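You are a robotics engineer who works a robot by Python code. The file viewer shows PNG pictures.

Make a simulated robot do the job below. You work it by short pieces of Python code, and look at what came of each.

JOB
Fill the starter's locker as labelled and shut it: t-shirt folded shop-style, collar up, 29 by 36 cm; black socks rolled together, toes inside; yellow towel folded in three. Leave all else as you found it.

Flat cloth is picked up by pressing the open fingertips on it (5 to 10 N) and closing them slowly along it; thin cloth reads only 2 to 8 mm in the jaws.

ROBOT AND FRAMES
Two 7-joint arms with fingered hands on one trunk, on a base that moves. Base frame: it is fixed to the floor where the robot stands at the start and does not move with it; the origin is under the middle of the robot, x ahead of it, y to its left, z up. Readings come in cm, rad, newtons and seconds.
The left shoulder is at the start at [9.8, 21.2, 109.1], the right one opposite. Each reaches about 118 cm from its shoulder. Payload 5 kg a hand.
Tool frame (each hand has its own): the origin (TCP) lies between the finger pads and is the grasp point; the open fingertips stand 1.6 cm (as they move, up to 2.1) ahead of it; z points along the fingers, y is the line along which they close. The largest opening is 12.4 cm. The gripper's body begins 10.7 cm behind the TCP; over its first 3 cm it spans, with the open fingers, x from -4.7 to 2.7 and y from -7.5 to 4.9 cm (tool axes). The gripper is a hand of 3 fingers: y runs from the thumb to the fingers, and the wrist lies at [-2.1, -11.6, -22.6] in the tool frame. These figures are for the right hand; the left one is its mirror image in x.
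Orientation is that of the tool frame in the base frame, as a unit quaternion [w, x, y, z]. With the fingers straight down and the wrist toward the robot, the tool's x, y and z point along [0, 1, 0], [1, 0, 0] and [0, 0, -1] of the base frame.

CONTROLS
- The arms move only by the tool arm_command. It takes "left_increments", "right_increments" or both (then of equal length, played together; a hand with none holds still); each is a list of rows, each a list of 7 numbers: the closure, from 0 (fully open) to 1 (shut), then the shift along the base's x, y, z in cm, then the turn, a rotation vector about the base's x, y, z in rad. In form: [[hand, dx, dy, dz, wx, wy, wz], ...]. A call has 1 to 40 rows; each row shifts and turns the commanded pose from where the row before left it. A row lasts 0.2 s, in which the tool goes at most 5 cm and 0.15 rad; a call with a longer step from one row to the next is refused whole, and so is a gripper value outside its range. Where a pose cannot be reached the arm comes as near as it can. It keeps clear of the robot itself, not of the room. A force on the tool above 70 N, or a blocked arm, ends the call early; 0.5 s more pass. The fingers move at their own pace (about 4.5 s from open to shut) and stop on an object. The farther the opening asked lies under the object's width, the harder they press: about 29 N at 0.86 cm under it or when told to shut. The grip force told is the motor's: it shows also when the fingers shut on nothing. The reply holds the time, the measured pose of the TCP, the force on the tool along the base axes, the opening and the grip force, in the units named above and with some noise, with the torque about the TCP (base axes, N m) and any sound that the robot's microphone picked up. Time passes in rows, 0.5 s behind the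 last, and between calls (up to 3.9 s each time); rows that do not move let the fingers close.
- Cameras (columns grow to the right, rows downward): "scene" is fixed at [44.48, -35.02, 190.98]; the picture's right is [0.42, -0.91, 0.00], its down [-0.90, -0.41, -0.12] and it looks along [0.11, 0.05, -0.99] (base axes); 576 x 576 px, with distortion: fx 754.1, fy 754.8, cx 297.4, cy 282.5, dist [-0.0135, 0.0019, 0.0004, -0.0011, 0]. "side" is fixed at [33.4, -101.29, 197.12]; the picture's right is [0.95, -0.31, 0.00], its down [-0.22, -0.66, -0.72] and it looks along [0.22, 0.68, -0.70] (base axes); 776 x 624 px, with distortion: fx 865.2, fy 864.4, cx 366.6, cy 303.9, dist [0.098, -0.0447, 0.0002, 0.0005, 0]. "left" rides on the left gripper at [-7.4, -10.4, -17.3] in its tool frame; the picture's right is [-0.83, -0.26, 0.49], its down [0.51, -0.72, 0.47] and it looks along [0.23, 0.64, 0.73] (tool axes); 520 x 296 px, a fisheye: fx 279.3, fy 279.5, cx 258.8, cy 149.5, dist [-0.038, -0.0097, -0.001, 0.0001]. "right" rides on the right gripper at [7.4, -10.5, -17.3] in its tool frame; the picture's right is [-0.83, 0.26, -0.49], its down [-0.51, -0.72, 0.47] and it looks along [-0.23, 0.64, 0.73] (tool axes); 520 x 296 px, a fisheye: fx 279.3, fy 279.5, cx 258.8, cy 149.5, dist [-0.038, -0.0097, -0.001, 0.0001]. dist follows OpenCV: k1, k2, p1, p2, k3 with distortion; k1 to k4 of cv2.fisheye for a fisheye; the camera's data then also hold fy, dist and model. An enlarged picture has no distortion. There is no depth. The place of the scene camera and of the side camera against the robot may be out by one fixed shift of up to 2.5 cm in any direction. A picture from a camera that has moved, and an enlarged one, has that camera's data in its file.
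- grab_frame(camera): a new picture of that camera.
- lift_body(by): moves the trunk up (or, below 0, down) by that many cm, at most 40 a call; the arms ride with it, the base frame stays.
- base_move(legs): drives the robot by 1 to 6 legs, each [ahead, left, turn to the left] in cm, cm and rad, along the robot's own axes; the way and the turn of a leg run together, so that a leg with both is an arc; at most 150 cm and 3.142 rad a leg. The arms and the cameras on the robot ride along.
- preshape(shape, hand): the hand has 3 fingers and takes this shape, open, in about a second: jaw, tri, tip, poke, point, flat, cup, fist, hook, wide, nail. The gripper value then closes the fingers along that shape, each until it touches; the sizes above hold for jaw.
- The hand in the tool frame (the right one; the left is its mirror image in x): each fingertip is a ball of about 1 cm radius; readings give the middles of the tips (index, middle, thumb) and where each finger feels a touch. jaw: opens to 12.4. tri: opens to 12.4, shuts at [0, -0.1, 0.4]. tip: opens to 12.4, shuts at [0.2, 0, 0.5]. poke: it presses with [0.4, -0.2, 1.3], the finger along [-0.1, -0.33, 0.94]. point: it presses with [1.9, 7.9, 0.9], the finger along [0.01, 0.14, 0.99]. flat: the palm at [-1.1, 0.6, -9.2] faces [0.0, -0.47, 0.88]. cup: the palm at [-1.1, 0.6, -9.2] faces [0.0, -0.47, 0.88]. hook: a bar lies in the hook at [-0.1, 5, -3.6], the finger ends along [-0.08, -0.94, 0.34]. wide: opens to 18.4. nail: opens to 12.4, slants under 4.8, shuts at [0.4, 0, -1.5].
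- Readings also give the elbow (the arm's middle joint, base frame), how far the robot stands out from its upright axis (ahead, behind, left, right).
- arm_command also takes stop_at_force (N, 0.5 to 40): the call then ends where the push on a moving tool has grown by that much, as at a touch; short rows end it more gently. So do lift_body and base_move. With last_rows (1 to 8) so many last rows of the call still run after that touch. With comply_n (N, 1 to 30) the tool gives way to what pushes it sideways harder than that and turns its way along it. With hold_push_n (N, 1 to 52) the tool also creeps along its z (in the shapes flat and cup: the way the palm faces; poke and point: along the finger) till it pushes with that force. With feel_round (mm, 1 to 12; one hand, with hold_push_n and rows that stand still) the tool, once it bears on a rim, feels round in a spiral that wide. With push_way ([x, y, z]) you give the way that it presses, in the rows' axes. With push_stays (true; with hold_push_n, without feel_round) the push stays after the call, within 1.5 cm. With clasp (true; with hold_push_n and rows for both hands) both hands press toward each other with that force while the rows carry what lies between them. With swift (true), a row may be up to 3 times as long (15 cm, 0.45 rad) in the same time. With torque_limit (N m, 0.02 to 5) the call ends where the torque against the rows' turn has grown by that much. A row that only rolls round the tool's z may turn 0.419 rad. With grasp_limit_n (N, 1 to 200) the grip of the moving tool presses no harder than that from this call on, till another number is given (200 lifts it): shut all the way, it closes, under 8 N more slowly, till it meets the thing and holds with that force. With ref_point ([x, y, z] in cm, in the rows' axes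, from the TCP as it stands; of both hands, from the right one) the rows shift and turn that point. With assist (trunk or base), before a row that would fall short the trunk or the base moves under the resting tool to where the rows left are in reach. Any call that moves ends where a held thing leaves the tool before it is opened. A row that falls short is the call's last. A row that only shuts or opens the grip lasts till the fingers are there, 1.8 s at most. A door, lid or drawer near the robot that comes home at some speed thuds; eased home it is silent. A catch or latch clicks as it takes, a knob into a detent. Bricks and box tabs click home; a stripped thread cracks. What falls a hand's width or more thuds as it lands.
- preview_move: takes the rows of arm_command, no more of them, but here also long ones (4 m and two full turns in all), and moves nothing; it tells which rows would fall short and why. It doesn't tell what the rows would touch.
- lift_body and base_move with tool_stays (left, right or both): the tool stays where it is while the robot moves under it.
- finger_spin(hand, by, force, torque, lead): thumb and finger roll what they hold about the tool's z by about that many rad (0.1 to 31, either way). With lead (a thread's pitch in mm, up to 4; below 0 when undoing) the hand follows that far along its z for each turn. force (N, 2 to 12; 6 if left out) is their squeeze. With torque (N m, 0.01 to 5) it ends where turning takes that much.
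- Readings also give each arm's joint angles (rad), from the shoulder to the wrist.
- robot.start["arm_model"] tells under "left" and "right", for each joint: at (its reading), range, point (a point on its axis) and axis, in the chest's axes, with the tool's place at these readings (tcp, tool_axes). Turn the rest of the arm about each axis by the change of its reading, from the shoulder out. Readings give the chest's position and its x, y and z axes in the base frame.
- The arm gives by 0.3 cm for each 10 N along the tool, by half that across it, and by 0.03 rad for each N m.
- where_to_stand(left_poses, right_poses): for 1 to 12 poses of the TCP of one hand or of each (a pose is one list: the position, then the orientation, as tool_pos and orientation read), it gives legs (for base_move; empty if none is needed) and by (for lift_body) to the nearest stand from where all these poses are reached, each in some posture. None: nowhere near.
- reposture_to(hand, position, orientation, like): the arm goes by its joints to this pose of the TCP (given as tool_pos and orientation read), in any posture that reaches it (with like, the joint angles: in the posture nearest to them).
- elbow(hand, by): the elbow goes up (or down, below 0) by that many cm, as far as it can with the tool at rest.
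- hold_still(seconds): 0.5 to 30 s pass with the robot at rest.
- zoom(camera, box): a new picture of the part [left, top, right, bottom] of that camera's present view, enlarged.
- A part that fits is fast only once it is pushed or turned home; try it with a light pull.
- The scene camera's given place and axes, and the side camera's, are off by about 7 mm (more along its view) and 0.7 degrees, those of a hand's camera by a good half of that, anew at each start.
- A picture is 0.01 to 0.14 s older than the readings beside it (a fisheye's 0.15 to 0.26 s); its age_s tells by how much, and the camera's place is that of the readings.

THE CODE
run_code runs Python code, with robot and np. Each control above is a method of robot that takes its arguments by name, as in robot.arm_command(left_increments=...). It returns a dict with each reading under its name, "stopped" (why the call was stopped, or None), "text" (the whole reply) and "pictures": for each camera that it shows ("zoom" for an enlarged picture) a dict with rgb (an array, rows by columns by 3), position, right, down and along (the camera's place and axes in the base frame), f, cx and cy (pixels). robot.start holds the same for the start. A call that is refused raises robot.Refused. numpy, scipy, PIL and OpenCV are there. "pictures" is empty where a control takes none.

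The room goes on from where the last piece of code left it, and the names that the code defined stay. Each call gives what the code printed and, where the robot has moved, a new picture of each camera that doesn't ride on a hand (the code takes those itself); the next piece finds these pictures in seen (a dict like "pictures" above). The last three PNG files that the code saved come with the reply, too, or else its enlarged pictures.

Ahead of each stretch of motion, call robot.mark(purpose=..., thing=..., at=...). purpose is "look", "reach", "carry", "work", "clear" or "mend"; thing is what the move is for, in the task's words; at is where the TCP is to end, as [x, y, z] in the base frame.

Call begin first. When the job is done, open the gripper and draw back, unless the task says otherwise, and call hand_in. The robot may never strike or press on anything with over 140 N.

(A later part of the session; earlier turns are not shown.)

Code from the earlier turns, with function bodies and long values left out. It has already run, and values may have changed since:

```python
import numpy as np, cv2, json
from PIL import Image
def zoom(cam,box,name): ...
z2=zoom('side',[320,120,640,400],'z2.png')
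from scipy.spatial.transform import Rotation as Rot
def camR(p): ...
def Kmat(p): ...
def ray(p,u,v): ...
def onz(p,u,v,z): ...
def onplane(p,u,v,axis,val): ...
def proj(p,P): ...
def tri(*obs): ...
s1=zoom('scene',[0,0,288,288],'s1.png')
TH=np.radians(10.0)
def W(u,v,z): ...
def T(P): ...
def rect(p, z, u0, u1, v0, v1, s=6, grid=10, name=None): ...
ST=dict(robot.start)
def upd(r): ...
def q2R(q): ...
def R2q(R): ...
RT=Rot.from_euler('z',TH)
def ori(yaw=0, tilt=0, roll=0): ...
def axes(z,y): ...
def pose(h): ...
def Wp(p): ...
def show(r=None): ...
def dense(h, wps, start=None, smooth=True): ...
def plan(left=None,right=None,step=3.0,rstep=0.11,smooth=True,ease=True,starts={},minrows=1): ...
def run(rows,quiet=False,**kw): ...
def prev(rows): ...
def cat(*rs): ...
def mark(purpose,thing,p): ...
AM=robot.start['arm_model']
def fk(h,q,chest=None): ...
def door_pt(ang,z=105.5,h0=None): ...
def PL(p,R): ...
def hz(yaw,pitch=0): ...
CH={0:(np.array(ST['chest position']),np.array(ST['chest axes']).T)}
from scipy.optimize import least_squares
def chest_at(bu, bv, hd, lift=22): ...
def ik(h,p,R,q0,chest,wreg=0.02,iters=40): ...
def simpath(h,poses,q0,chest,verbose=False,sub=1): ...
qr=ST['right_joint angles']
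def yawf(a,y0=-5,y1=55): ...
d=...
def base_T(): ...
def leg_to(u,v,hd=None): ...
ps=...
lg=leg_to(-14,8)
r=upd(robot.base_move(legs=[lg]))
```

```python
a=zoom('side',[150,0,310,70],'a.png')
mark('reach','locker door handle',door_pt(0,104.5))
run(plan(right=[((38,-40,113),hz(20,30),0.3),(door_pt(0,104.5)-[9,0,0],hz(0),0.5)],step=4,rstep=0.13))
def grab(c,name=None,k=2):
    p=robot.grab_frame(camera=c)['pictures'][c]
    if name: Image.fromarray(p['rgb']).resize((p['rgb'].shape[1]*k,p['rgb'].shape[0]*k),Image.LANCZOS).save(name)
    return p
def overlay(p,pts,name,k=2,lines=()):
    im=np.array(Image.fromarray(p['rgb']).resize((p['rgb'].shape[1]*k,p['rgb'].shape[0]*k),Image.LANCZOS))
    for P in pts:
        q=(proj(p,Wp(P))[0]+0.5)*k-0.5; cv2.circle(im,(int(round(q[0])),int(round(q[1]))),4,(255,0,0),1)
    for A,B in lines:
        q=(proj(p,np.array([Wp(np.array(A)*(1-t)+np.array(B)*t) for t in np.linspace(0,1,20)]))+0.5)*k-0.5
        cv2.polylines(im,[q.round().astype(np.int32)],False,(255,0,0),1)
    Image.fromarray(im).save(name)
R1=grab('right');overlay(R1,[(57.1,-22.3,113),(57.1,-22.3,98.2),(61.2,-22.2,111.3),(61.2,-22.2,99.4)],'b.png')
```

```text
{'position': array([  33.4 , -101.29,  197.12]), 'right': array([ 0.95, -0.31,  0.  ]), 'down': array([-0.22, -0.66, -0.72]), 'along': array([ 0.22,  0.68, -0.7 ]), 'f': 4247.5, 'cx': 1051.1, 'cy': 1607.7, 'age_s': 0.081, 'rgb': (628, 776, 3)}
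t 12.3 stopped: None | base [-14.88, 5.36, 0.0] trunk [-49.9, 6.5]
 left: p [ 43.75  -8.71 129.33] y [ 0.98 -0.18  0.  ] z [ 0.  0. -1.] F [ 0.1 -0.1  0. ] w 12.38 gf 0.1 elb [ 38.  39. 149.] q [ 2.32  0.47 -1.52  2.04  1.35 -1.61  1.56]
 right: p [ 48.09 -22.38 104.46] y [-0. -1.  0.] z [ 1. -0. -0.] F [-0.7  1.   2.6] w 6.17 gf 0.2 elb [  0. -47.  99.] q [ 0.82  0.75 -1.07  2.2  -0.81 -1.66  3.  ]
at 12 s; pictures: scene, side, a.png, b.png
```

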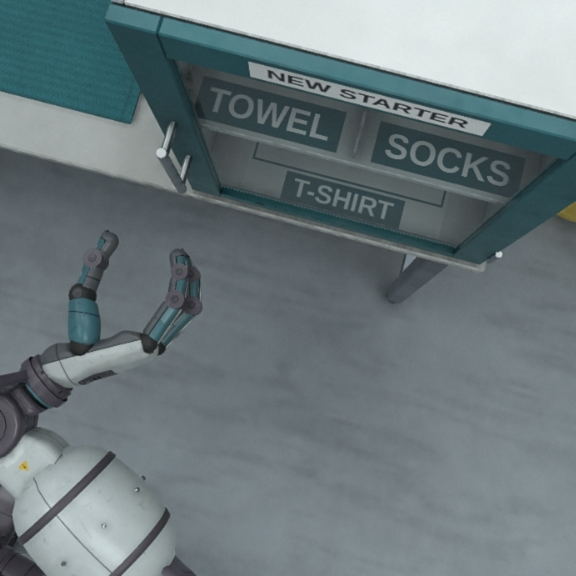

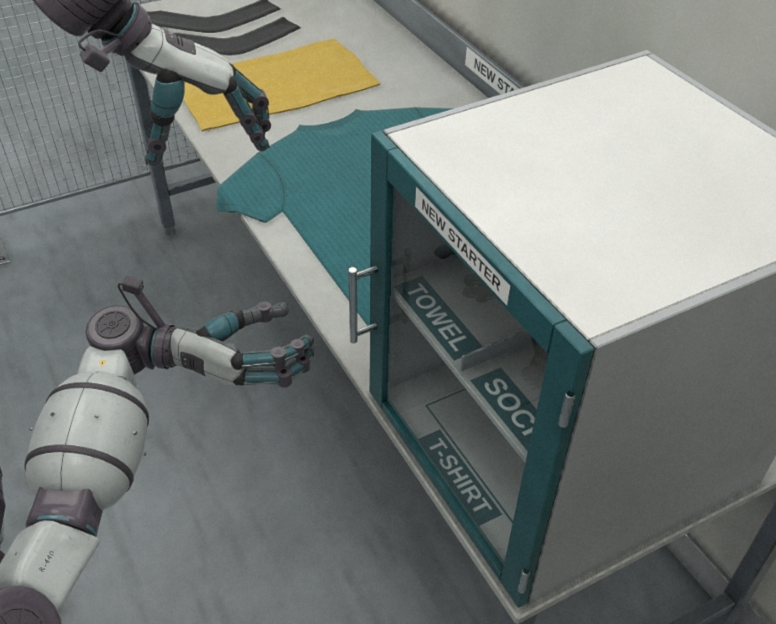

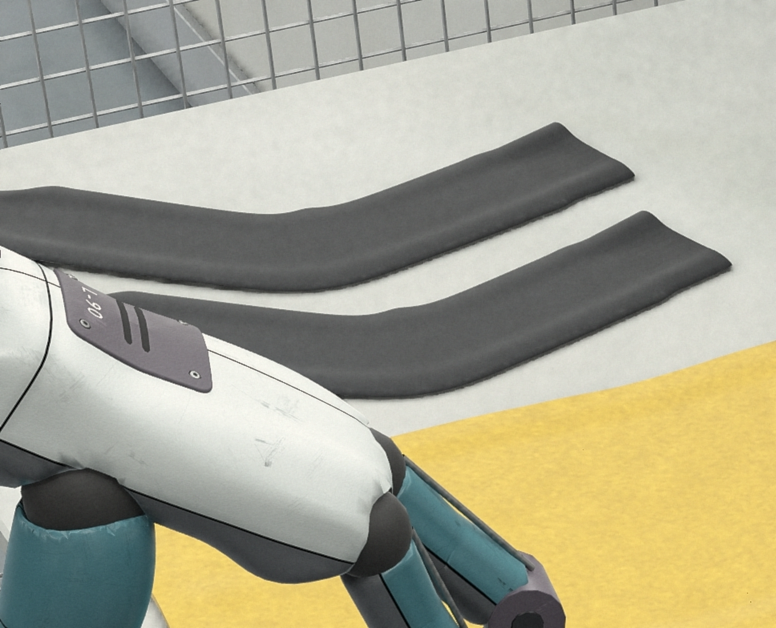

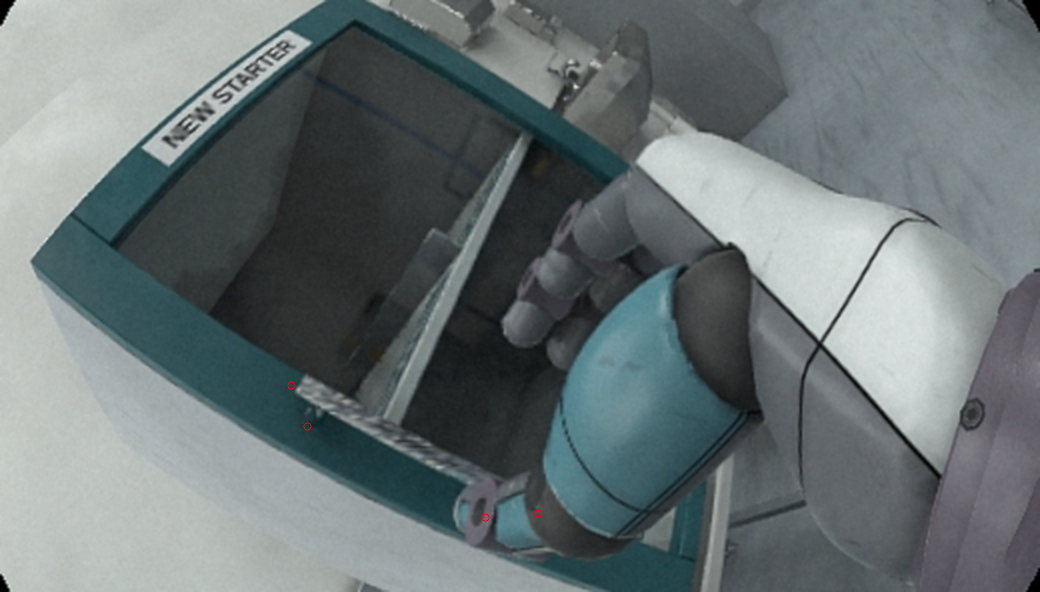

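```python
def tips(h):
    p,R=pose(h);return p+(RT.inv()*R).apply(np.array(ST[h+'_fingertips']))
def zm(cam,box):
    return robot.zoom(camera=cam,box=[int(x) for x in box])['pictures']['zoom']
a=zm('scene',[70,120,230,280]);overlay(a,list(tips('right'))+[(57.1,-22.3,113),(57.1,-22.3,98.2)],'a.png',k=1)
b=zm('side',[230,250,390,390]);overlay(b,list(tips('right'))+[(57.1,-22.3,113),(57.1,-22.3,98.2)],'b.png',k=1)
print(tips('right'))
print(T(tri((R1,301/2,381/2),(s1,322,306),(z2,105,336))[0]),tri((R1,301/2,381/2),(s1,322,306),(z2,105,336))[1])
wr=[(door_pt(0,104.5),hz(0),0.5)]+[(door_pt(a,104.5),hz(yawf(a,0,55)),1) for a in list(range(10,111,10))+[115]]
prev(plan(right=wr));
```

```text
[[ 48.58 -26.37 105.33]
 [ 48.55 -26.43 103.04]
 [ 48.35 -18.26 104.45]]
[ 57.16 -22.41 112.87] [0.41, 0.35, 0.37]
preview 33 rows: every row is in reach
right fingertips at the last pose, as now bent (base frame): [[42.7, -81.1, 105.3], [42.8, -81.1, 103.0], [35.1, -77.8, 104.5]]
at 12 s; pictures: scene, side, a.png, b.png
```

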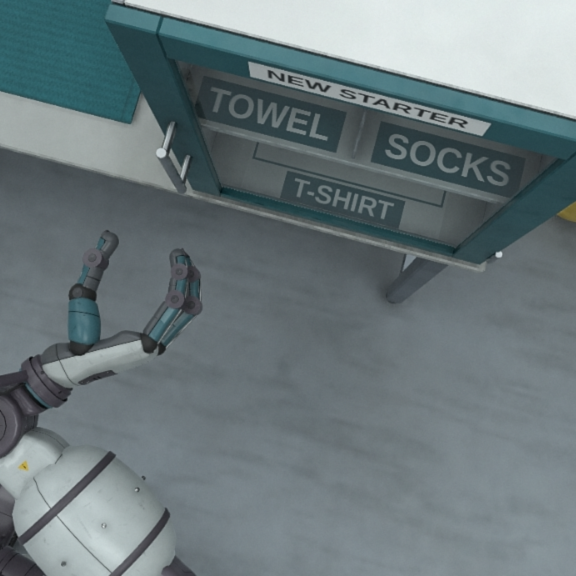

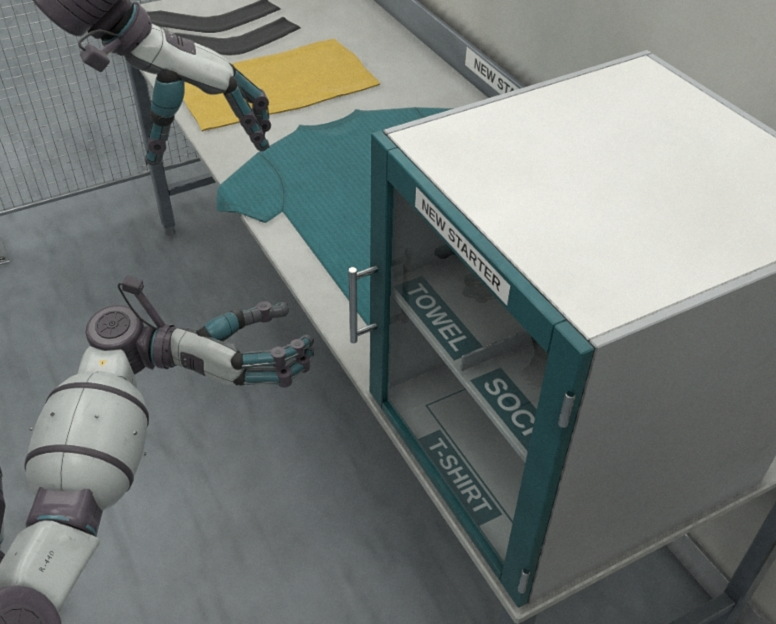

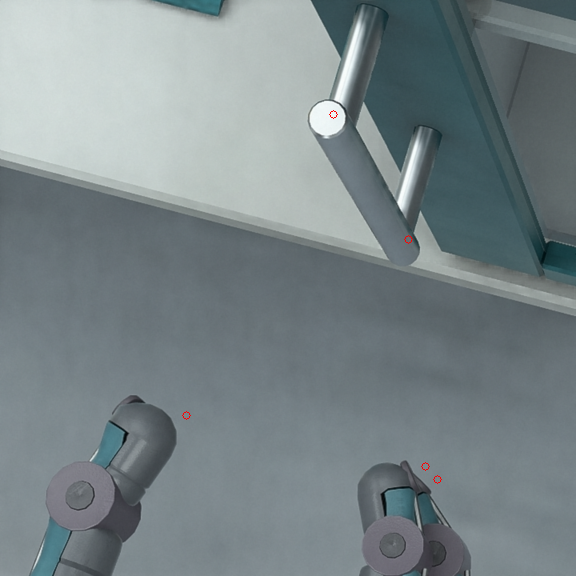

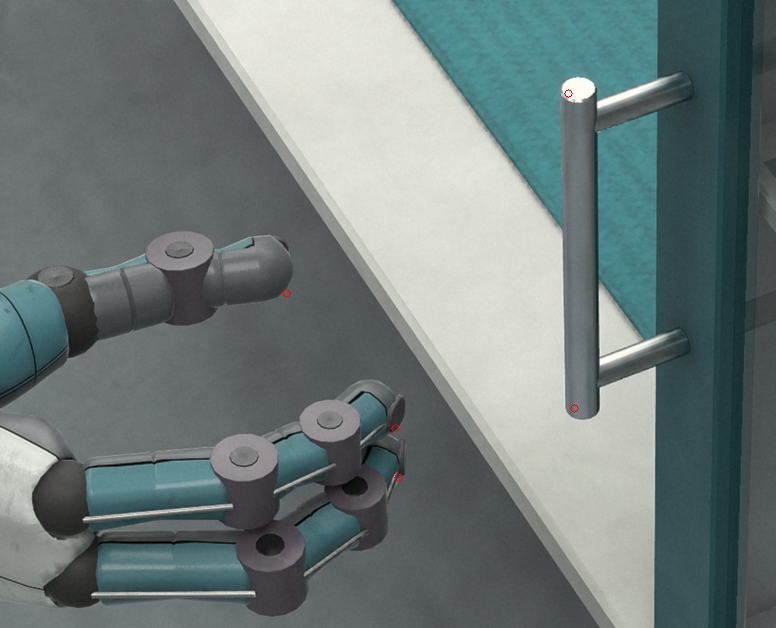

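```python
tp=tips('right')
o1=tp[2]-T(tri((a,147,430),(b,263,268))[0]);o2=tp[0]-T(tri((a,388,492),(b,377,407))[0]);print(o1,o2)
ht=T(tri((a,327,118),(b,578,90))[0]);hb=T(tri((a,403,252),(b,582,408))[0]);print(ht,hb)
OFF=(o1+o2)/2;print(OFF)
c=zm('right',[120,160,260,270]);print({k:v for k,v in c.items() if k!='rgb'})
overlay(c,[ht,hb,ht+OFF,hb+OFF]+list(tp),'c.png',k=1)
```

```text
[ 0.67 -0.81 -0.76] [ 0.77 -0.65 -0.69]
[ 57.2  -22.21 112.95] [ 56.97 -22.36  98.22]
[ 0.72 -0.73 -0.72]
{'position': array([ 32.42,  -6.38, 111.86]), 'right': array([-0.44, -0.34, -0.83]), 'down': array([ 0.34,  0.79, -0.51]), 'along': array([ 0.83, -0.5 , -0.23]), 'f': 861.1, 'cx': 516.0, 'cy': 19.7, 'age_s': 0.209}
at 12 s; pictures: c.png
```

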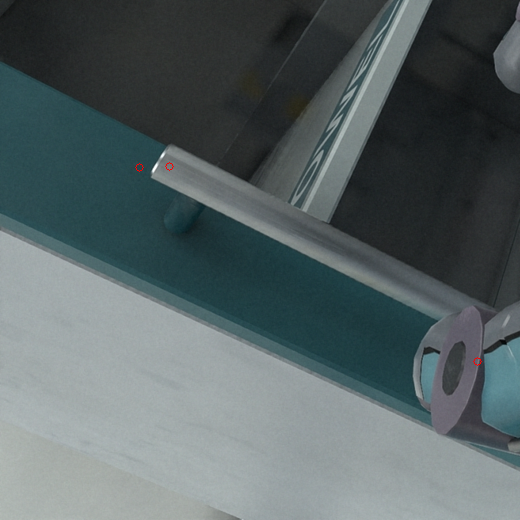

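```python
HINGE=np.array([61.5,-65.0]);HAND0=np.array([57.8,-23.0])
def door_tcp(a,yaw,deep=0.4):
    return door_pt(a,104.5)+deep*np.array([np.cos(np.radians(yaw)),np.sin(np.radians(yaw)),0])
def grip(h,g,n=1,**kw):
    hs=[h] if isinstance(h,str) else h
    return run({x+'_increments':[[g,0,0,0,0,0,0]]*n for x in hs},**kw)
run(plan(right=[(door_tcp(0,0),hz(0),0.6)],step=2.5),quiet=True)
r=grip('right',1,2,grasp_limit_n=18);print(ST['right_fingertips']);print([l for l in r['text'].split('\n') if 'touch' in l or 'feel' in l])
mark('work','locker door',door_pt(115,104.5))
r=run(plan(right=[(door_tcp(a,yawf(a,0,55)),hz(yawf(a,0,55)),1) for a in (5,10,15,20,25,30)],step=2.0));print(r['text'][-400:])
```

```text
t 16.7 stopped: None | base [-14.88, 5.37, 0.0] trunk [-49.9, 6.5]
 left: p [ 43.8   -8.65 129.26] y [ 0.98 -0.18  0.  ] z [ 0.  0. -1.] F [ 0.1 -0.1  0.2] w 12.38 gf 0.1 elb [ 38.  39. 149.] q [ 2.32  0.47 -1.52  2.04  1.34 -1.61  1.56]
 right: p [ 58.37 -22.95 104.45] y [ 0. -1. -0.] z [1. 0. 0.] F [1.3 0.3 2.8] w 0.29 gf 18.2 elb [  1. -38.  92.] q [ 0.72  0.51 -0.74  1.98 -0.85 -1.36  2.85]
  > right_touch: [-, [-1.19, 0.2, -0.44], -]
[[0.73, 0.59, 0.43], [-1.54, 0.42, 0.12], [0.01, -0.66, 0.13]]
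['right_touch: [-, [-1.19, 0.2, -0.44], -]']
t 19.8 stopped: None | base [-14.87, 5.36, 0.0] trunk [-49.9, 6.5]
 left: p [ 43.86  -8.76 129.21] y [ 0.98 -0.18  0.  ] z [ 0.  0. -1.] F [ 0.2 -0.1  0.2] w 12.38 gf 0.0 elb [ 38.  39. 149.] q [ 2.32  0.47 -1.52  2.05  1.34 -1.61  1.56]
 right: p [ 37.72 -30.49 104.61] y [ 0.39 -0.92 -0.  ] z [ 0.92  0.39 -0.01] F [ 4.1 -5.   5.4] w 0.0 gf 17.5 elb [-30. -37.  93.] q [-0.07  0.58  0.01  2.38 -0.52 -0.56  2.57]
  > right_touch: [[0.89, 0.85, -1.51], -, -]
: [-0.072, 0.576, 0.012, 2.384, -0.517, -0.56, 2.569]
right_elbow: [-23.1, -41.81, 92.99]
right joints allow a turn about the tool's z of: [2.094, -0.698]
trunk travel left (down, up): [-49.9, 6.5]
robot x, y, heading: [-14.87, 5.36, 0.0]
stands out: [69.0, 26.0, 47.0, 56.0]
chest position: [-12.0, 5.36, 131.85]
chest axes: [[0.9412, 0.0002, -0.3378], [0.0, 1.0, 0.0007], [0.3378, -0.0007, 0.9412]]
at 20 s; pictures: scene, side
```

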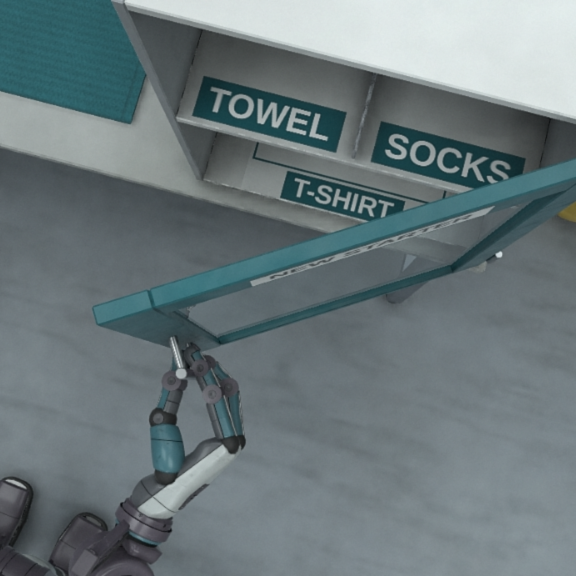

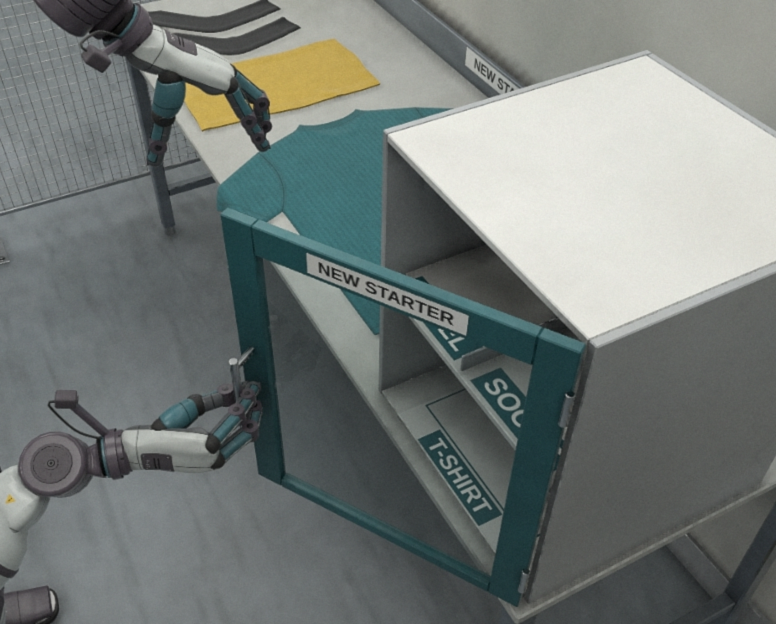

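```python
a=zm('scene',[140,320,240,420]);b=zm('side',[190,320,310,420])
Image.fromarray(a['rgb']).save('a.png')
print(T(tri((seen['scene'],181,374),(seen['side'],233,361))[0])+OFF,door_pt(30),ST['right_fingertips'])
def door_tcp2(a,yaw,deep=1.2,dr=-0.2):
    p=door_tcp(a,yaw,deep);d=p[:2]-HINGE;p[:2]+=dr*d/np.linalg.norm(d);return p
r=run(plan(right=[(door_tcp2(a,yawf(a,0,55),np.interp(a,[30,60],[0.4,1.0])),hz(yawf(a,0,55)),1) for a in range(35,91,5)],step=2.5));print(ST['right_fingertips'])
```

```text
[ 35.98 -31.45 112.48] [ 37.3  -30.48 105.5 ] [[0.75, 0.79, 0.53], [-1.51, 0.12, 0.22], [0.06, -0.45, 0.28]]
t 24.1 stopped: None | base [-14.88, 5.37, 0.0] trunk [-49.9, 6.5]
 left: p [ 44.    -8.61 129.16] y [ 0.98 -0.18  0.  ] z [ 0.  0. -1.] F [ 0.2 -0.1  0.2] w 12.38 gf 0.0 elb [ 38.  39. 149.] q [ 2.32  0.47 -1.52  2.05  1.34 -1.61  1.56]
 right: p [ 20.78 -67.26 104.59] y [ 0.8  -0.59  0.  ] z [ 0.59  0.8  -0.  ] F [15.4  3.   3.7] w 0.0 gf 18.0 elb [-36. -53. 117.] q [-0.6   1.06  0.71  1.52 -0.03  0.89  2.75]
  > right_touch: [[1.13, 1.14, -1.58], -, -]
[[0.9, 1.04, 0.61], [-1.52, 0.36, 0.3], [0.06, -0.36, 0.04]]
at 24 s; pictures: scene, side, a.png
```

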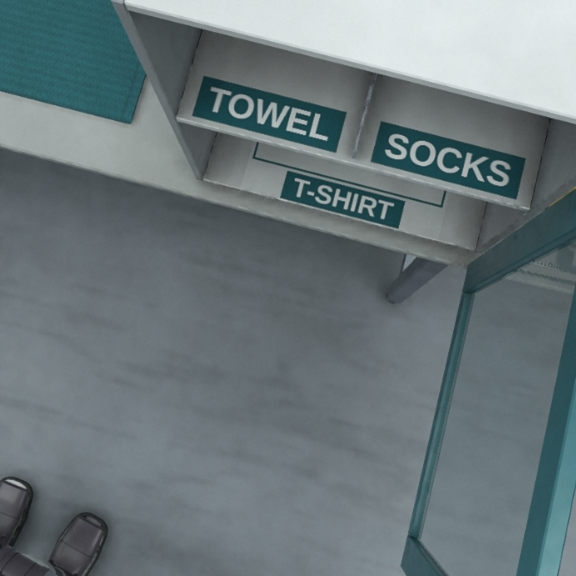

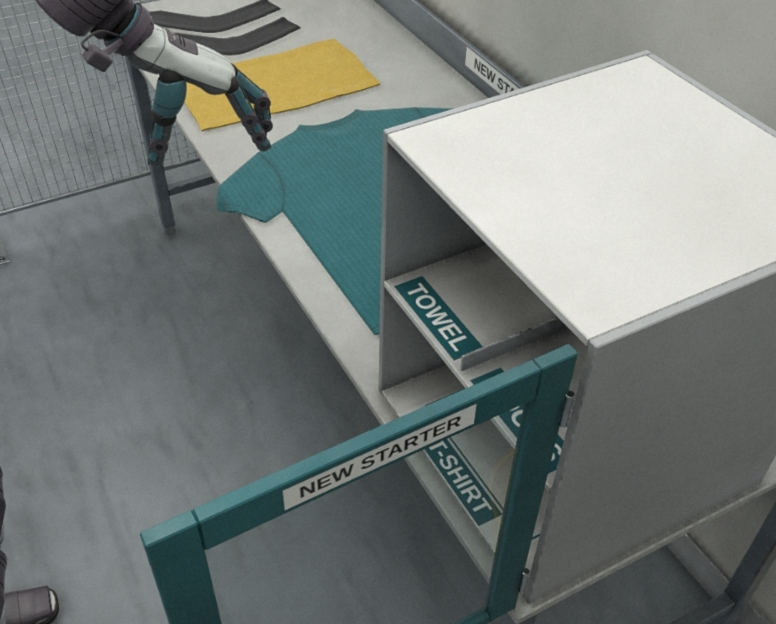

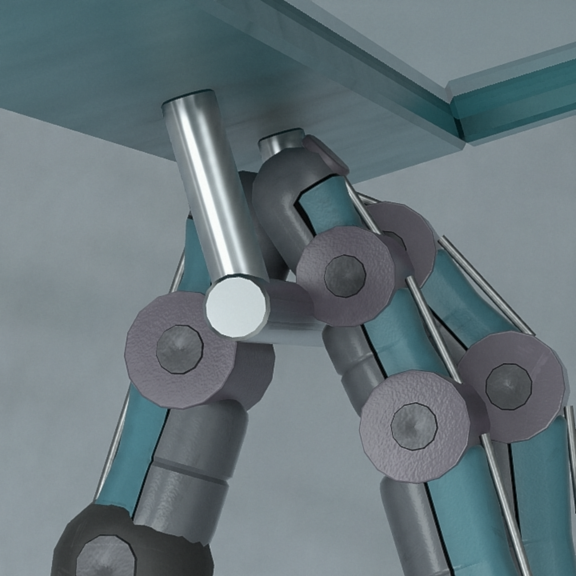

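```python
r=run(plan(right=[(door_tcp2(a,yawf(a,0,55)+(a-90)*0.15,1.0,-0.7),hz(yawf(a,0,55)+(a-90)*0.15),1) for a in (94,100,105,110,115)],step=2.0),stop_at_force=12);print(ST['right_fingertips'])
R2=grab('right','a.png')
```

```text
t 32.3 stopped: stopped in row 11 (right hand): the force on the tool changed by as much as was asked; the commanded pose now lies on the row's line, as far along as the tool got | base [-14.88, 5.35, 0.0] trunk [-49.9, 6.5]
 left: p [ 43.86  -8.61 129.22] y [ 0.98 -0.18  0.  ] z [ 0.  0. -1.] F [-0.  -0.1  0.1] w 12.38 gf 0.2 elb [ 38.  39. 149.] q [ 2.32  0.47 -1.52  2.05  1.35 -1.61  1.56]
 right: p [ 25.93 -84.38 104.52] y [ 0.86 -0.52 -0.  ] z [0.52 0.86 0.01] F [4.  4.7 3.6] w 0.0 gf 18.0 elb [-13. -59. 115.] q [ 0.61  1.21 -0.25  0.55 -0.17  1.46  2.87]
  > right_touch: [[0.99, 0.9, -1.22], -, [0.09, 0.0, -0.59]]
  > stopped in row 11 (right hand): the force on the tool changed by as much as was asked; the commanded pose now lies on the row's line, as far along as the tool got
[[0.9, 0.95, 0.64], [-1.52, 0.36, 0.3], [0.11, -0.52, 0.16]]
at 32 s; pictures: scene, side, a.png
```

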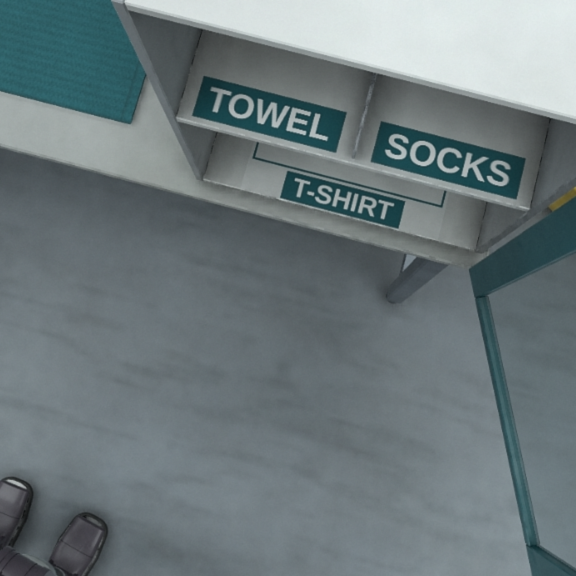

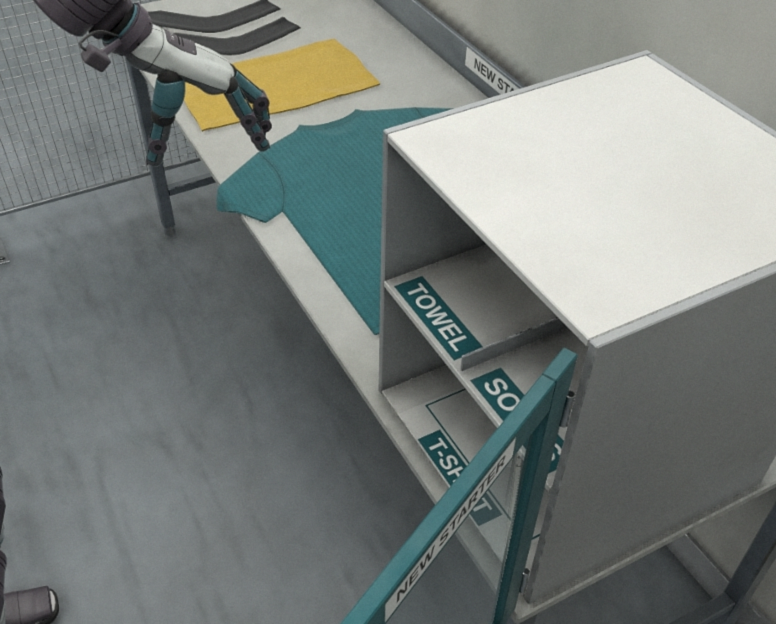

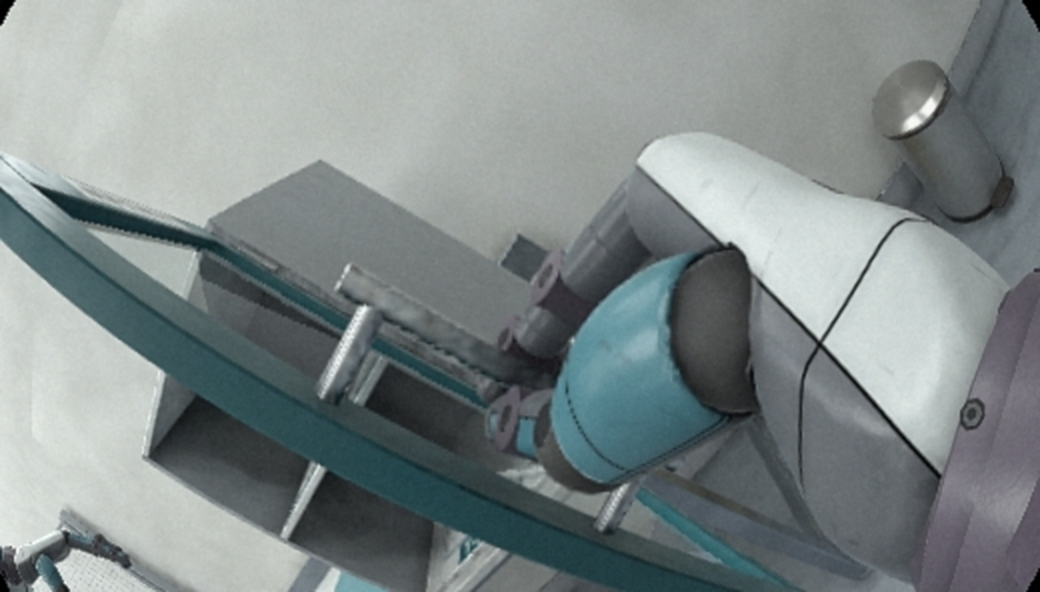

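```python
def rel2T(rel,base=None):
    (b,hd)=base or base_T();a=np.radians(hd)
    return np.array([b[0]+rel[0]*np.cos(a)-rel[1]*np.sin(a),b[1]+rel[0]*np.sin(a)+rel[1]*np.cos(a),rel[2]])
def T2rel(p,base):
    (b,hd)=base;a=np.radians(hd);d=np.array(p[:2])-b
    return np.array([d[0]*np.cos(a)+d[1]*np.sin(a),-d[0]*np.sin(a)+d[1]*np.cos(a),p[2]])
def poses_of(h,rows,start=None):
    p,R=start or pose(h);out=[]
    for x in rows[h+'_increments']:
        p=p+T(x[1:4]);R=Rot.from_rotvec(x[4:])*R;out.append((p,R))
    return out
def chest_now(): return (np.array(ST['chest position']),np.array(ST['chest axes']).T)
p,R=pose('right');M=(RT.inv()*R).as_matrix();yy,zz=M[:,1],M[:,2]
hd=base_T()[1]
B1=(np.array([24,33.]),0)
rR=rel2T(T2rel((66,0,103),B1));rL=rel2T(T2rel((62,50,103),B1));print(rR,rL)
rad=np.array([-0.91,-0.41,0])
p1=p+1.3*yy-1.0*zz
rel_rows=plan(right=[(p1,hz(56),0.66)],step=0.4,ease=False,minrows=7)
wr=[(p1+4*rad+[0,0,1],hz(48),0.66),(p1+10*rad+[0,0,2.5],hz(40,3),0.62),((10,-83,110),hz(25,15),0.6),((12,-68,111),hz(0,35),0.6),((19,-50,108),ori(hd-35,15),0.6),(rR,ori(hd),0.6)]
pl=pose('left')[0]
wl=[(pl+(rL-pl)*t+np.array([0,0,8])*np.sin(np.pi*t),ori(hd),0.6*t) for t in (0.05,0.15,0.3,0.55,0.8,1)]
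rows=plan(left=wl,right=wr,starts={'right':(p1,hz(56))},step=4,rstep=0.13)
for i,x in enumerate(rows['right_increments']): x[0]=max(0.6,0.66-0.005*i)
rel_rows['left_increments']=[[0,0,0,0,0,0,0]]*len(rel_rows['right_increments'])
allr=cat(rel_rows,rows);prev(allr)
simpath('right',poses_of('right',allr)[::3],ST['right_joint angles'],chest_now(),True);
simpath('left',poses_of('left',allr)[::4],ST['left_joint angles'],chest_now(),True);
```

```text
[ 21.91 -31.94 103.  ] [ 26.65  18.   103.  ]
preview 33 rows: left hand would fall short: row 19, 20, 21, 22, 23, 24, 25, 26, 27, 28, 29, 30, 31, 32, 33 (row 19: joint 4 at its end (1 is at the shoulder); short by 0.6 cm and 0.0 rad; the last pose is in reach with the trunk moved by -40.0 cm; with assist the robot looks for a place from which the rows are in reach)
right hand would fall short: row 25, 26, 27, 28, 29, 30, 31, 32, 33 (row 25: joint 2, 4 at its end (1 is at the shoulder); short by 1.9 cm and 0.105 rad; the last pose is in reach with the trunk moved by -35.0 cm; with assist the robot looks for a place from which the rows are in reach)
left fingertips at the last pose, as now bent (base frame): [[30.2, 21.4, 102.7], [30.3, 23.9, 102.6], [15.9, 22.3, 102.9]]
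right fingertips at the last pose, as now bent (base frame): [[27.9, -27.0, 102.3], [27.3, -29.4, 102.6], [26.5, -27.8, 102.7]]
[ 26. -85. 105.] err 0.0 q [ 0.74  1.29 -0.7   0.54  0.16  1.46  2.77] elb [-12. -60. 118.] wr [  4. -98. 102.] m0.23 j7
[ 26. -85. 105.] err 0.0 q [ 0.89  1.31 -1.02  0.53  0.35  1.46  2.72] elb [-11. -60. 119.] wr [  4. -98. 102.] m0.28 j7
[ 27. -86. 105.] err 0.0 q [ 1.02  1.32 -1.27  0.51  0.48  1.46  2.69] elb [-10. -60. 120.] wr [  4. -98. 102.] m0.31 j7
[ 19. -90. 107.] err 0.0 q [ 0.76  1.57 -1.3   0.84  0.86  1.27  2.49] elb [-19. -61. 129.] wr [ -5. -96. 105.] m0.51 j7
[ 10. -84. 110.] err 0.0 q [ 0.7   2.   -1.51  1.51  1.3   1.02  2.  ] elb [-26. -57. 147.] wr [-15. -83. 113.] m0.56 j2
[ 11. -73. 111.] err 0.0 q [ 0.8   2.26 -1.48  2.07  1.94  0.62  1.28] elb [-31. -50. 156.] wr [-12. -66. 120.] m0.31 j2
[ 13. -65. 111.] err 0.0 q [ 0.41  2.43 -1.22  2.37  2.5   0.8   0.83] elb [-19. -47. 165.] wr [ -6. -54. 123.] m0.14 j2
[ 15. -59. 110.] err 0.0 q [ 0.26  2.53 -1.06  2.46  2.63  0.82  0.48] elb [-13. -44. 168.] wr [ -3. -49. 125.] m0.04 j2
[ 18. -54. 109.] err 2.7 q [ 0.16  2.55 -0.86  2.49  2.84  0.82  0.04] elb [ -9. -44. 168.] wr [  3. -46. 125.] m0.02 j2
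[ 20. -47. 107.] err 7.9 q [ 0.05  2.55 -0.68  2.49  2.84  0.82 -0.22] elb [ -4. -44. 167.] wr [  7. -43. 124.] m0.02 j2
[ 21. -37. 104.] err 10.9 q [ 0.01  2.55 -0.51  2.49  2.84  0.66 -0.39] elb [ -2. -44. 167.] wr [ 12. -40. 125.] m0.02 j2
[ 44.  -9. 129.] err 0.0 q [ 2.42  0.47 -1.63  2.05  1.39 -1.52  1.58] elb [ 36.  40. 152.] wr [ 33.  -4. 152.] m0.47 j4
[ 44.  -9. 129.] err 0.0 q [ 2.42  0.47 -1.63  2.05  1.4  -1.52  1.58] elb [ 36.  40. 152.] wr [ 33.  -4. 152.] m0.47 j4
[ 43.  -7. 129.] err 0.0 q [ 2.43  0.5  -1.64  2.09  1.41 -1.52  1.59] elb [ 36.  41. 152.] wr [ 32.  -3. 152.] m0.43 j4
[ 39.  -1. 128.] err 0.0 q [ 2.46  0.63 -1.64  2.26  1.43 -1.53  1.63] elb [ 33.  47. 152.] wr [ 28.   3. 151.] m0.25 j4
[ 35.   5. 124.] err 0.0 q [ 2.45  0.77 -1.68  2.46  1.38 -1.52  1.7 ] elb [ 31.  53. 150.] wr [ 24.   9. 146.] m0.05 j4
[ 33.   9. 119.] err 5.8 q [ 2.43  0.86 -1.73  2.49  1.3  -1.51  1.74] elb [ 30.  56. 147.] wr [ 25.  12. 143.] m0.02 j4
[ 31.  11. 115.] err 12.1 q [ 2.38  0.94 -1.8   2.49  1.19 -1.5   1.76] elb [ 29.  59. 144.] wr [ 27.  15. 140.] m0.02 j4
[ 29.  15. 110.] err 20.3 q [ 2.3   1.07 -1.92  2.49  0.98 -1.5   1.75] elb [ 26.  64. 140.] wr [ 30.  20. 134.] m0.02 j4
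[ 27.  18. 103.] err 26.6 q [ 2.02  1.26 -1.93  2.49  0.68 -1.51  1.66] elb [ 20.  69. 132.] wr [ 30.  27. 123.] m0.02 j4
at 32 s; pictures: scene, side
```

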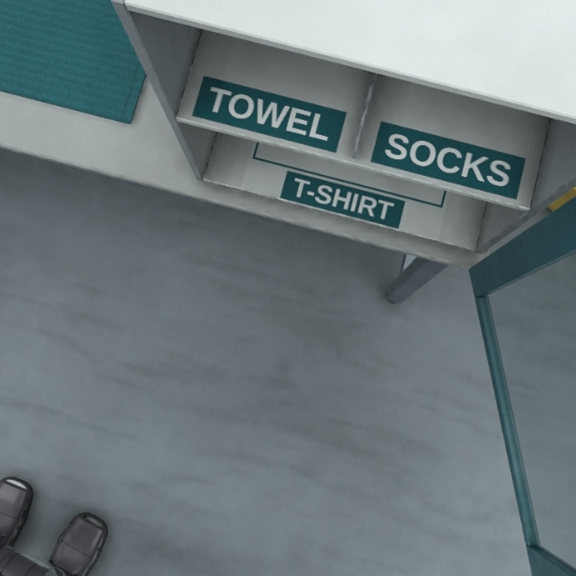

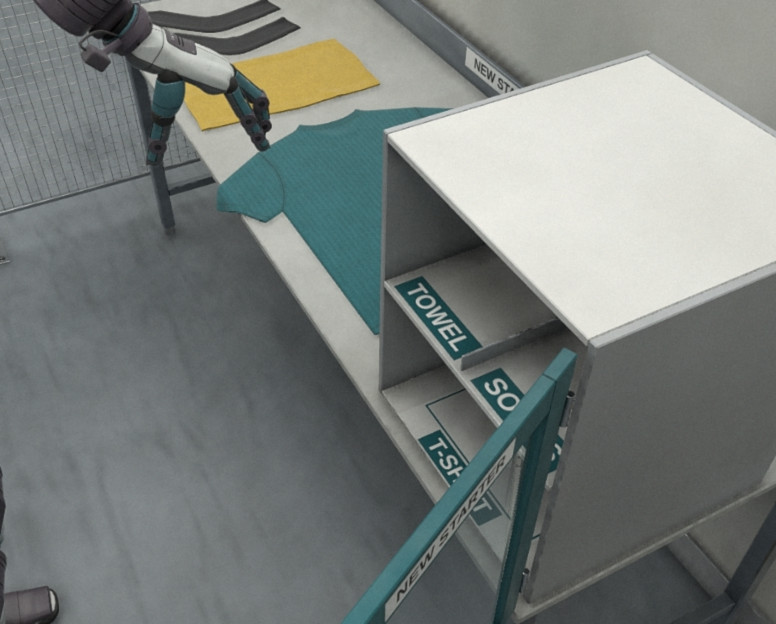

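```python
def ik_sw(h,p,R,q0,chest,elbz=None,elb=None,w=0.02):
    lim=np.array(AM[h]['range']);P=Wp(p);Rm=R.as_matrix()
    def f(q):
        t,Rt,pts,axs=fk(h,q,chest);e=T(pts[3])
        ex=[(e[2]-elbz)*w] if elbz is not None else ((e-np.array(elb))*w if elb is not None else [0])
        return np.r_[(P-t),30*Rot.from_matrix(Rm@Rt.T).as_rotvec(),ex,0.01*(q-q0)]
    q0=np.clip(np.array(q0,float),lim[:,0]+0.06,lim[:,1]-0.06)
    s=least_squares(f,q0,bounds=(lim[:,0]+0.05,lim[:,1]-0.05))
    t,Rt,pts,axs=fk(h,s.x,chest)
    return s.x,np.linalg.norm(s.fun[:6]),T(pts)
cB1=chest_at(8,33,0)
for ez in (95,105,115):
    q,e,pts=ik_sw('right',(67,0,103),ori(0,0),[0.9,0.6,-0.9,1.9,1.5,-1.2,0.9],cB1,elbz=ez);print(q,round(e,2),pts[3],pts[5])
    simpath('right',[((72,-6,90),ori()),((72,-6,81),ori()),((79,-6,88),ori(0,-20)),((87,-6,83),ori(0,-45))],q,cB1,True)
qR,e,pts=ik_sw('right',(67,0,103),ori(0,0),[0.9,0.6,-0.9,1.9,1.5,-1.2,0.9],cB1,elbz=105)
wr=[(p1+4*rad+[0,0,1],hz(48),0.66),(p1+10*rad+[0,0,1.5],hz(40,0),0.62),((10,-80,104),hz(28,0),0.6),((14,-64,103),hz(10,5),0.6)]
rows=plan(right=wr,starts={'right':(p1,hz(56))},step=4,rstep=0.13)
w,m,o=simpath('right',poses_of('right',rows,(p1,hz(56)))[::2],ST['right_joint angles'],chest_now(),True)
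for t in np.linspace(0,1,8):
    q=o[-1][0]*(1-t)+qR*t;tc,Rt,pts,_=fk('right',q);print(T(tc),T(pts[3]),T(pts[5]))
```

```text
[ 0.61  0.63  0.03  2.28  0.62 -1.8   0.38] 0.0 [ 26.77 -16.6   95.02] [ 55.43  -2.14 125.55]
[72 -6 90] err 0.0 q [ 0.47  0.63  0.04  2.03  0.56 -1.45  0.24] elb [ 21. -16.  93.] wr [ 60.  -8. 113.] m0.48 j4
[72 -6 81] err 0.0 q [ 0.39  0.58  0.01  1.93  0.5  -1.28  0.19] elb [ 18. -14.  91.] wr [ 60.  -8. 104.] m0.58 j4
[79 -6 88] err 0.0 q [ 0.9   0.76 -0.4   1.63  0.79 -1.58  0.33] elb [ 35. -20. 103.] wr [ 76.  -8. 113.] m0.42 j6
[87 -6 83] err 0.0 q [ 1.38  0.54 -0.88  0.81  1.   -1.66  0.12] elb [ 51. -10. 112.] wr [ 95.  -8. 107.] m0.35 j6
[ 0.64  0.95 -0.16  2.28  0.77 -1.58  0.64] 0.0 [ 24.77 -26.65 105.01] [ 55.43  -2.14 125.55]
[72 -6 90] err 0.0 q [ 0.5   0.91 -0.18  2.03  0.68 -1.28  0.49] elb [ 21. -26. 102.] wr [ 60.  -8. 113.] m0.48 j4
[72 -6 81] err 0.0 q [ 0.43  0.85 -0.23  1.93  0.58 -1.13  0.46] elb [ 19. -24.  99.] wr [ 60.  -8. 104.] m0.58 j4
[79 -6 88] err 0.0 q [ 0.94  0.82 -0.51  1.63  0.86 -1.53  0.38] elb [ 35. -22. 105.] wr [ 76.  -8. 113.] m0.48 j6
[87 -6 83] err 0.0 q [ 1.4   0.55 -0.95  0.81  1.06 -1.63  0.13] elb [ 51. -11. 112.] wr [ 95.  -8. 107.] m0.37 j6
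[ 0.79  1.18 -0.43  2.28  0.86 -1.39  0.83] 0.0 [ 24.36 -31.91 115.  ] [ 55.43  -2.14 125.55]
[72 -6 90] err 0.0 q [ 0.65  1.14 -0.48  2.03  0.74 -1.11  0.7 ] elb [ 22. -31. 112.] wr [ 60.  -8. 113.] m0.48 j4
[72 -6 81] err 0.0 q [ 0.57  1.07 -0.53  1.93  0.62 -0.99  0.7 ] elb [ 22. -29. 108.] wr [ 60.  -8. 104.] m0.58 j4
[79 -6 88] err 0.0 q [ 1.02  0.9  -0.66  1.63  0.94 -1.45  0.45] elb [ 35. -24. 108.] wr [ 76.  -8. 113.] m0.56 j6
[87 -6 83] err 0.0 q [ 1.43  0.57 -1.03  0.81  1.13 -1.61  0.15] elb [ 51. -11. 113.] wr [ 95.  -8. 107.] m0.40 j6
[ 25. -86. 105.] err 0.0 q [ 0.61  1.33 -0.63  0.61  0.25  1.36  2.74] elb [-14. -60. 119.] wr [  2. -98. 103.] m0.26 j7
[ 19. -90. 106.] err 0.0 q [ 0.1   1.53 -0.59  0.81  0.82  1.28  2.52] elb [-19. -61. 127.] wr [ -5. -96. 104.] m0.48 j7
[ 13. -87. 105.] err 0.0 q [-0.12  1.77 -0.93  1.13  1.47  1.45  2.21] elb [-16. -61. 136.] wr [-12. -90. 103.] m0.56 j6
[ 10. -79. 104.] err 0.0 q [-0.08  1.9  -1.13  1.5   1.69  1.53  1.93] elb [-14. -60. 142.] wr [-15. -80. 102.] m0.48 j6
[ 11. -72. 103.] err 0.0 q [-0.04  1.98 -1.18  1.81  1.86  1.52  1.68] elb [-13. -59. 145.] wr [-15. -69. 102.] m0.49 j6
[ 13. -66. 103.] err 0.0 q [-0.    2.01 -1.15  2.06  2.02  1.51  1.43] elb [-13. -59. 147.] wr [-12. -59. 103.] m0.45 j4
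[ 13.01 -65.61 103.02] [-13.28 -58.97 146.96] [-11.51 -58.85 102.69]
[ 21.24 -53.08  94.64] [-16.35 -60.49 140.95] [ -3.82 -53.85  98.98]
[ 26.98 -39.6   91.46] [-18.14 -61.21 134.47] [  4.3  -48.87  98.32]
[ 30.11 -29.16  91.1 ] [-18.59 -61.15 127.81] [ 11.98 -44.3  100.52]
[ 32.39 -23.89  91.74] [-17.68 -60.33 121.27] [ 18.46 -40.46 105.1 ]
[ 35.24 -24.01  93.49] [-15.5  -58.79 115.13] [ 23.2  -37.54 111.35]
[ 38.01 -28.34  97.3 ] [-12.16 -56.54 109.66] [ 25.91 -35.65 118.45]
[ 38.37 -34.73 103.02] [ -7.85 -53.62 105.07] [ 26.61 -34.79 125.58]
at 32 s; pictures: none, as the robot has not moved
```

```python
wr=[(p1+4*rad+[0,0,1],hz(48),0.66),(p1+10*rad+[0,0,1.5],hz(40,0),0.62),((10,-80,104),hz(28,0),0.6),((12,-69,103),hz(15,5),0.6)]
rows=plan(right=wr,starts={'right':(p1,hz(56))},step=4,rstep=0.13)
for i,x in enumerate(rows['right_increments']): x[0]=max(0.6,0.66-0.01*i)
rel_rows=plan(right=[(p1,hz(56),0.66)],step=0.4,ease=False,minrows=8)
mark('clear','locker door handle',(12,-69,103))
r=run(cat(rel_rows,rows))
if not r['stopped']:
    tc,Rt,_,_=fk('right',qR)
    mark('reach','t-shirt',T(tc))
    r=upd(robot.reposture_to(hand='right',position=[float(x) for x in tc],orientation=R2q(Rot.from_matrix(Rt)),like=[float(x) for x in qR]));show(r)
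```

```text
t 37.1 stopped: None | base [-14.88, 5.36, 0.0] trunk [-49.9, 6.5]
 left: p [ 43.77  -8.68 129.29] y [ 0.98 -0.18  0.  ] z [ 0.  0. -1.] F [ 0.1 -0.1  0.2] w 12.38 gf 0.1 elb [ 38.  39. 149.] q [ 2.32  0.47 -1.52  2.04  1.34 -1.61  1.56]
 right: p [ 11.81 -69.35 102.92] y [ 0.25 -0.97  0.  ] z [ 0.97  0.25 -0.09] F [-1.8  1.4  2.5] w 4.94 gf 0.0 elb [-10. -59. 147.] q [-0.18  2.04 -1.08  1.95  2.    1.56  1.57]
t 42.9 stopped: None | base [-14.88, 5.36, 0.0] trunk [-49.9, 6.5]
 left: p [ 43.78  -8.67 129.31] y [ 0.98 -0.18  0.  ] z [ 0.  0. -1.] F [ 0.1 -0.   0.1] w 12.38 gf 0.0 elb [ 38.  39. 149.] q [ 2.32  0.47 -1.52  2.05  1.35 -1.61  1.56]
 right: p [ 38.28 -34.73 103.13] y [ 0.98 -0.17 -0.  ] z [ 0.  0. -1.] F [ 0.2  0.4 -0.2] w 4.94 gf 0.0 elb [ -8. -55. 107.] q [ 0.66  0.99 -0.19  2.28  0.8  -1.55  0.68]
at 43 s; pictures: scene, side
```

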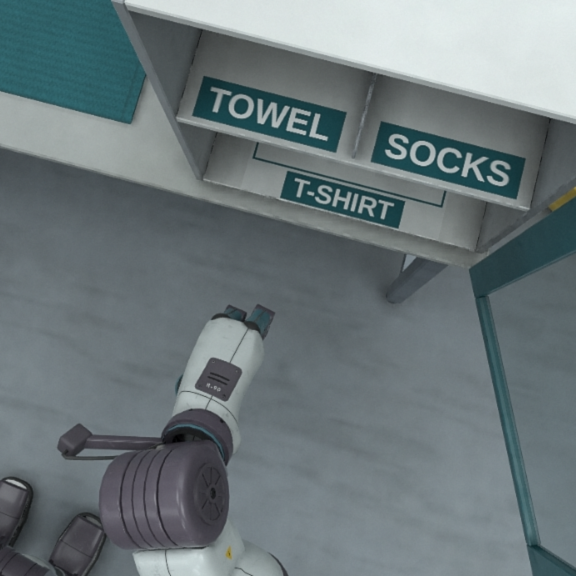

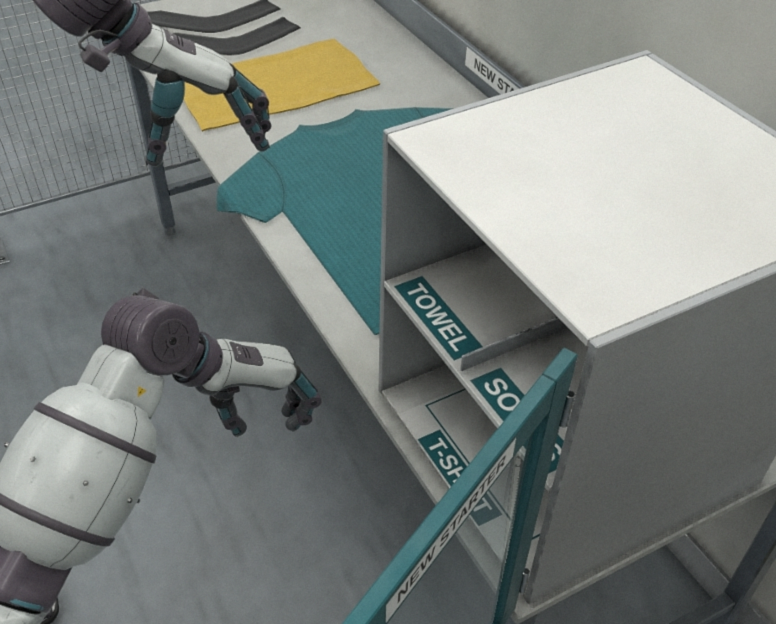

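```python
R3=grab('right','a.png');L3=grab('left','b.png')
SDopen=seen['side'];SCopen=seen['scene']
zi=zm('side',[370,230,590,470]);Image.fromarray(zi['rgb']).save('c.png')
mark('reach','t-shirt',(67,0,103))
r=upd(robot.base_move(legs=[leg_to(8,33,0)]));show(r)
```

```text
t 45.8 stopped: None | base [-0.55, 35.09, 0.172] trunk [-49.8, 6.5]
 left: p [ 65.53  28.8  129.2 ] y [ 1. -0.  0.] z [ 0. -0. -1.] F [0.4 0.1 0.1] w 12.38 gf 0.0 elb [ 51.  75. 149.] q [ 2.32  0.47 -1.52  2.05  1.35 -1.61  1.56]
 right: p [ 64.68   2.07 103.05] y [ 1. -0. -0.] z [-0.  0. -1.] F [ 0.6  0.5 -0.1] w 4.94 gf 0.1 elb [ 22. -26. 107.] q [ 0.66  0.99 -0.2   2.28  0.8  -1.55  0.68]
at 46 s; pictures: scene, side, a.png, b.png, c.png
```

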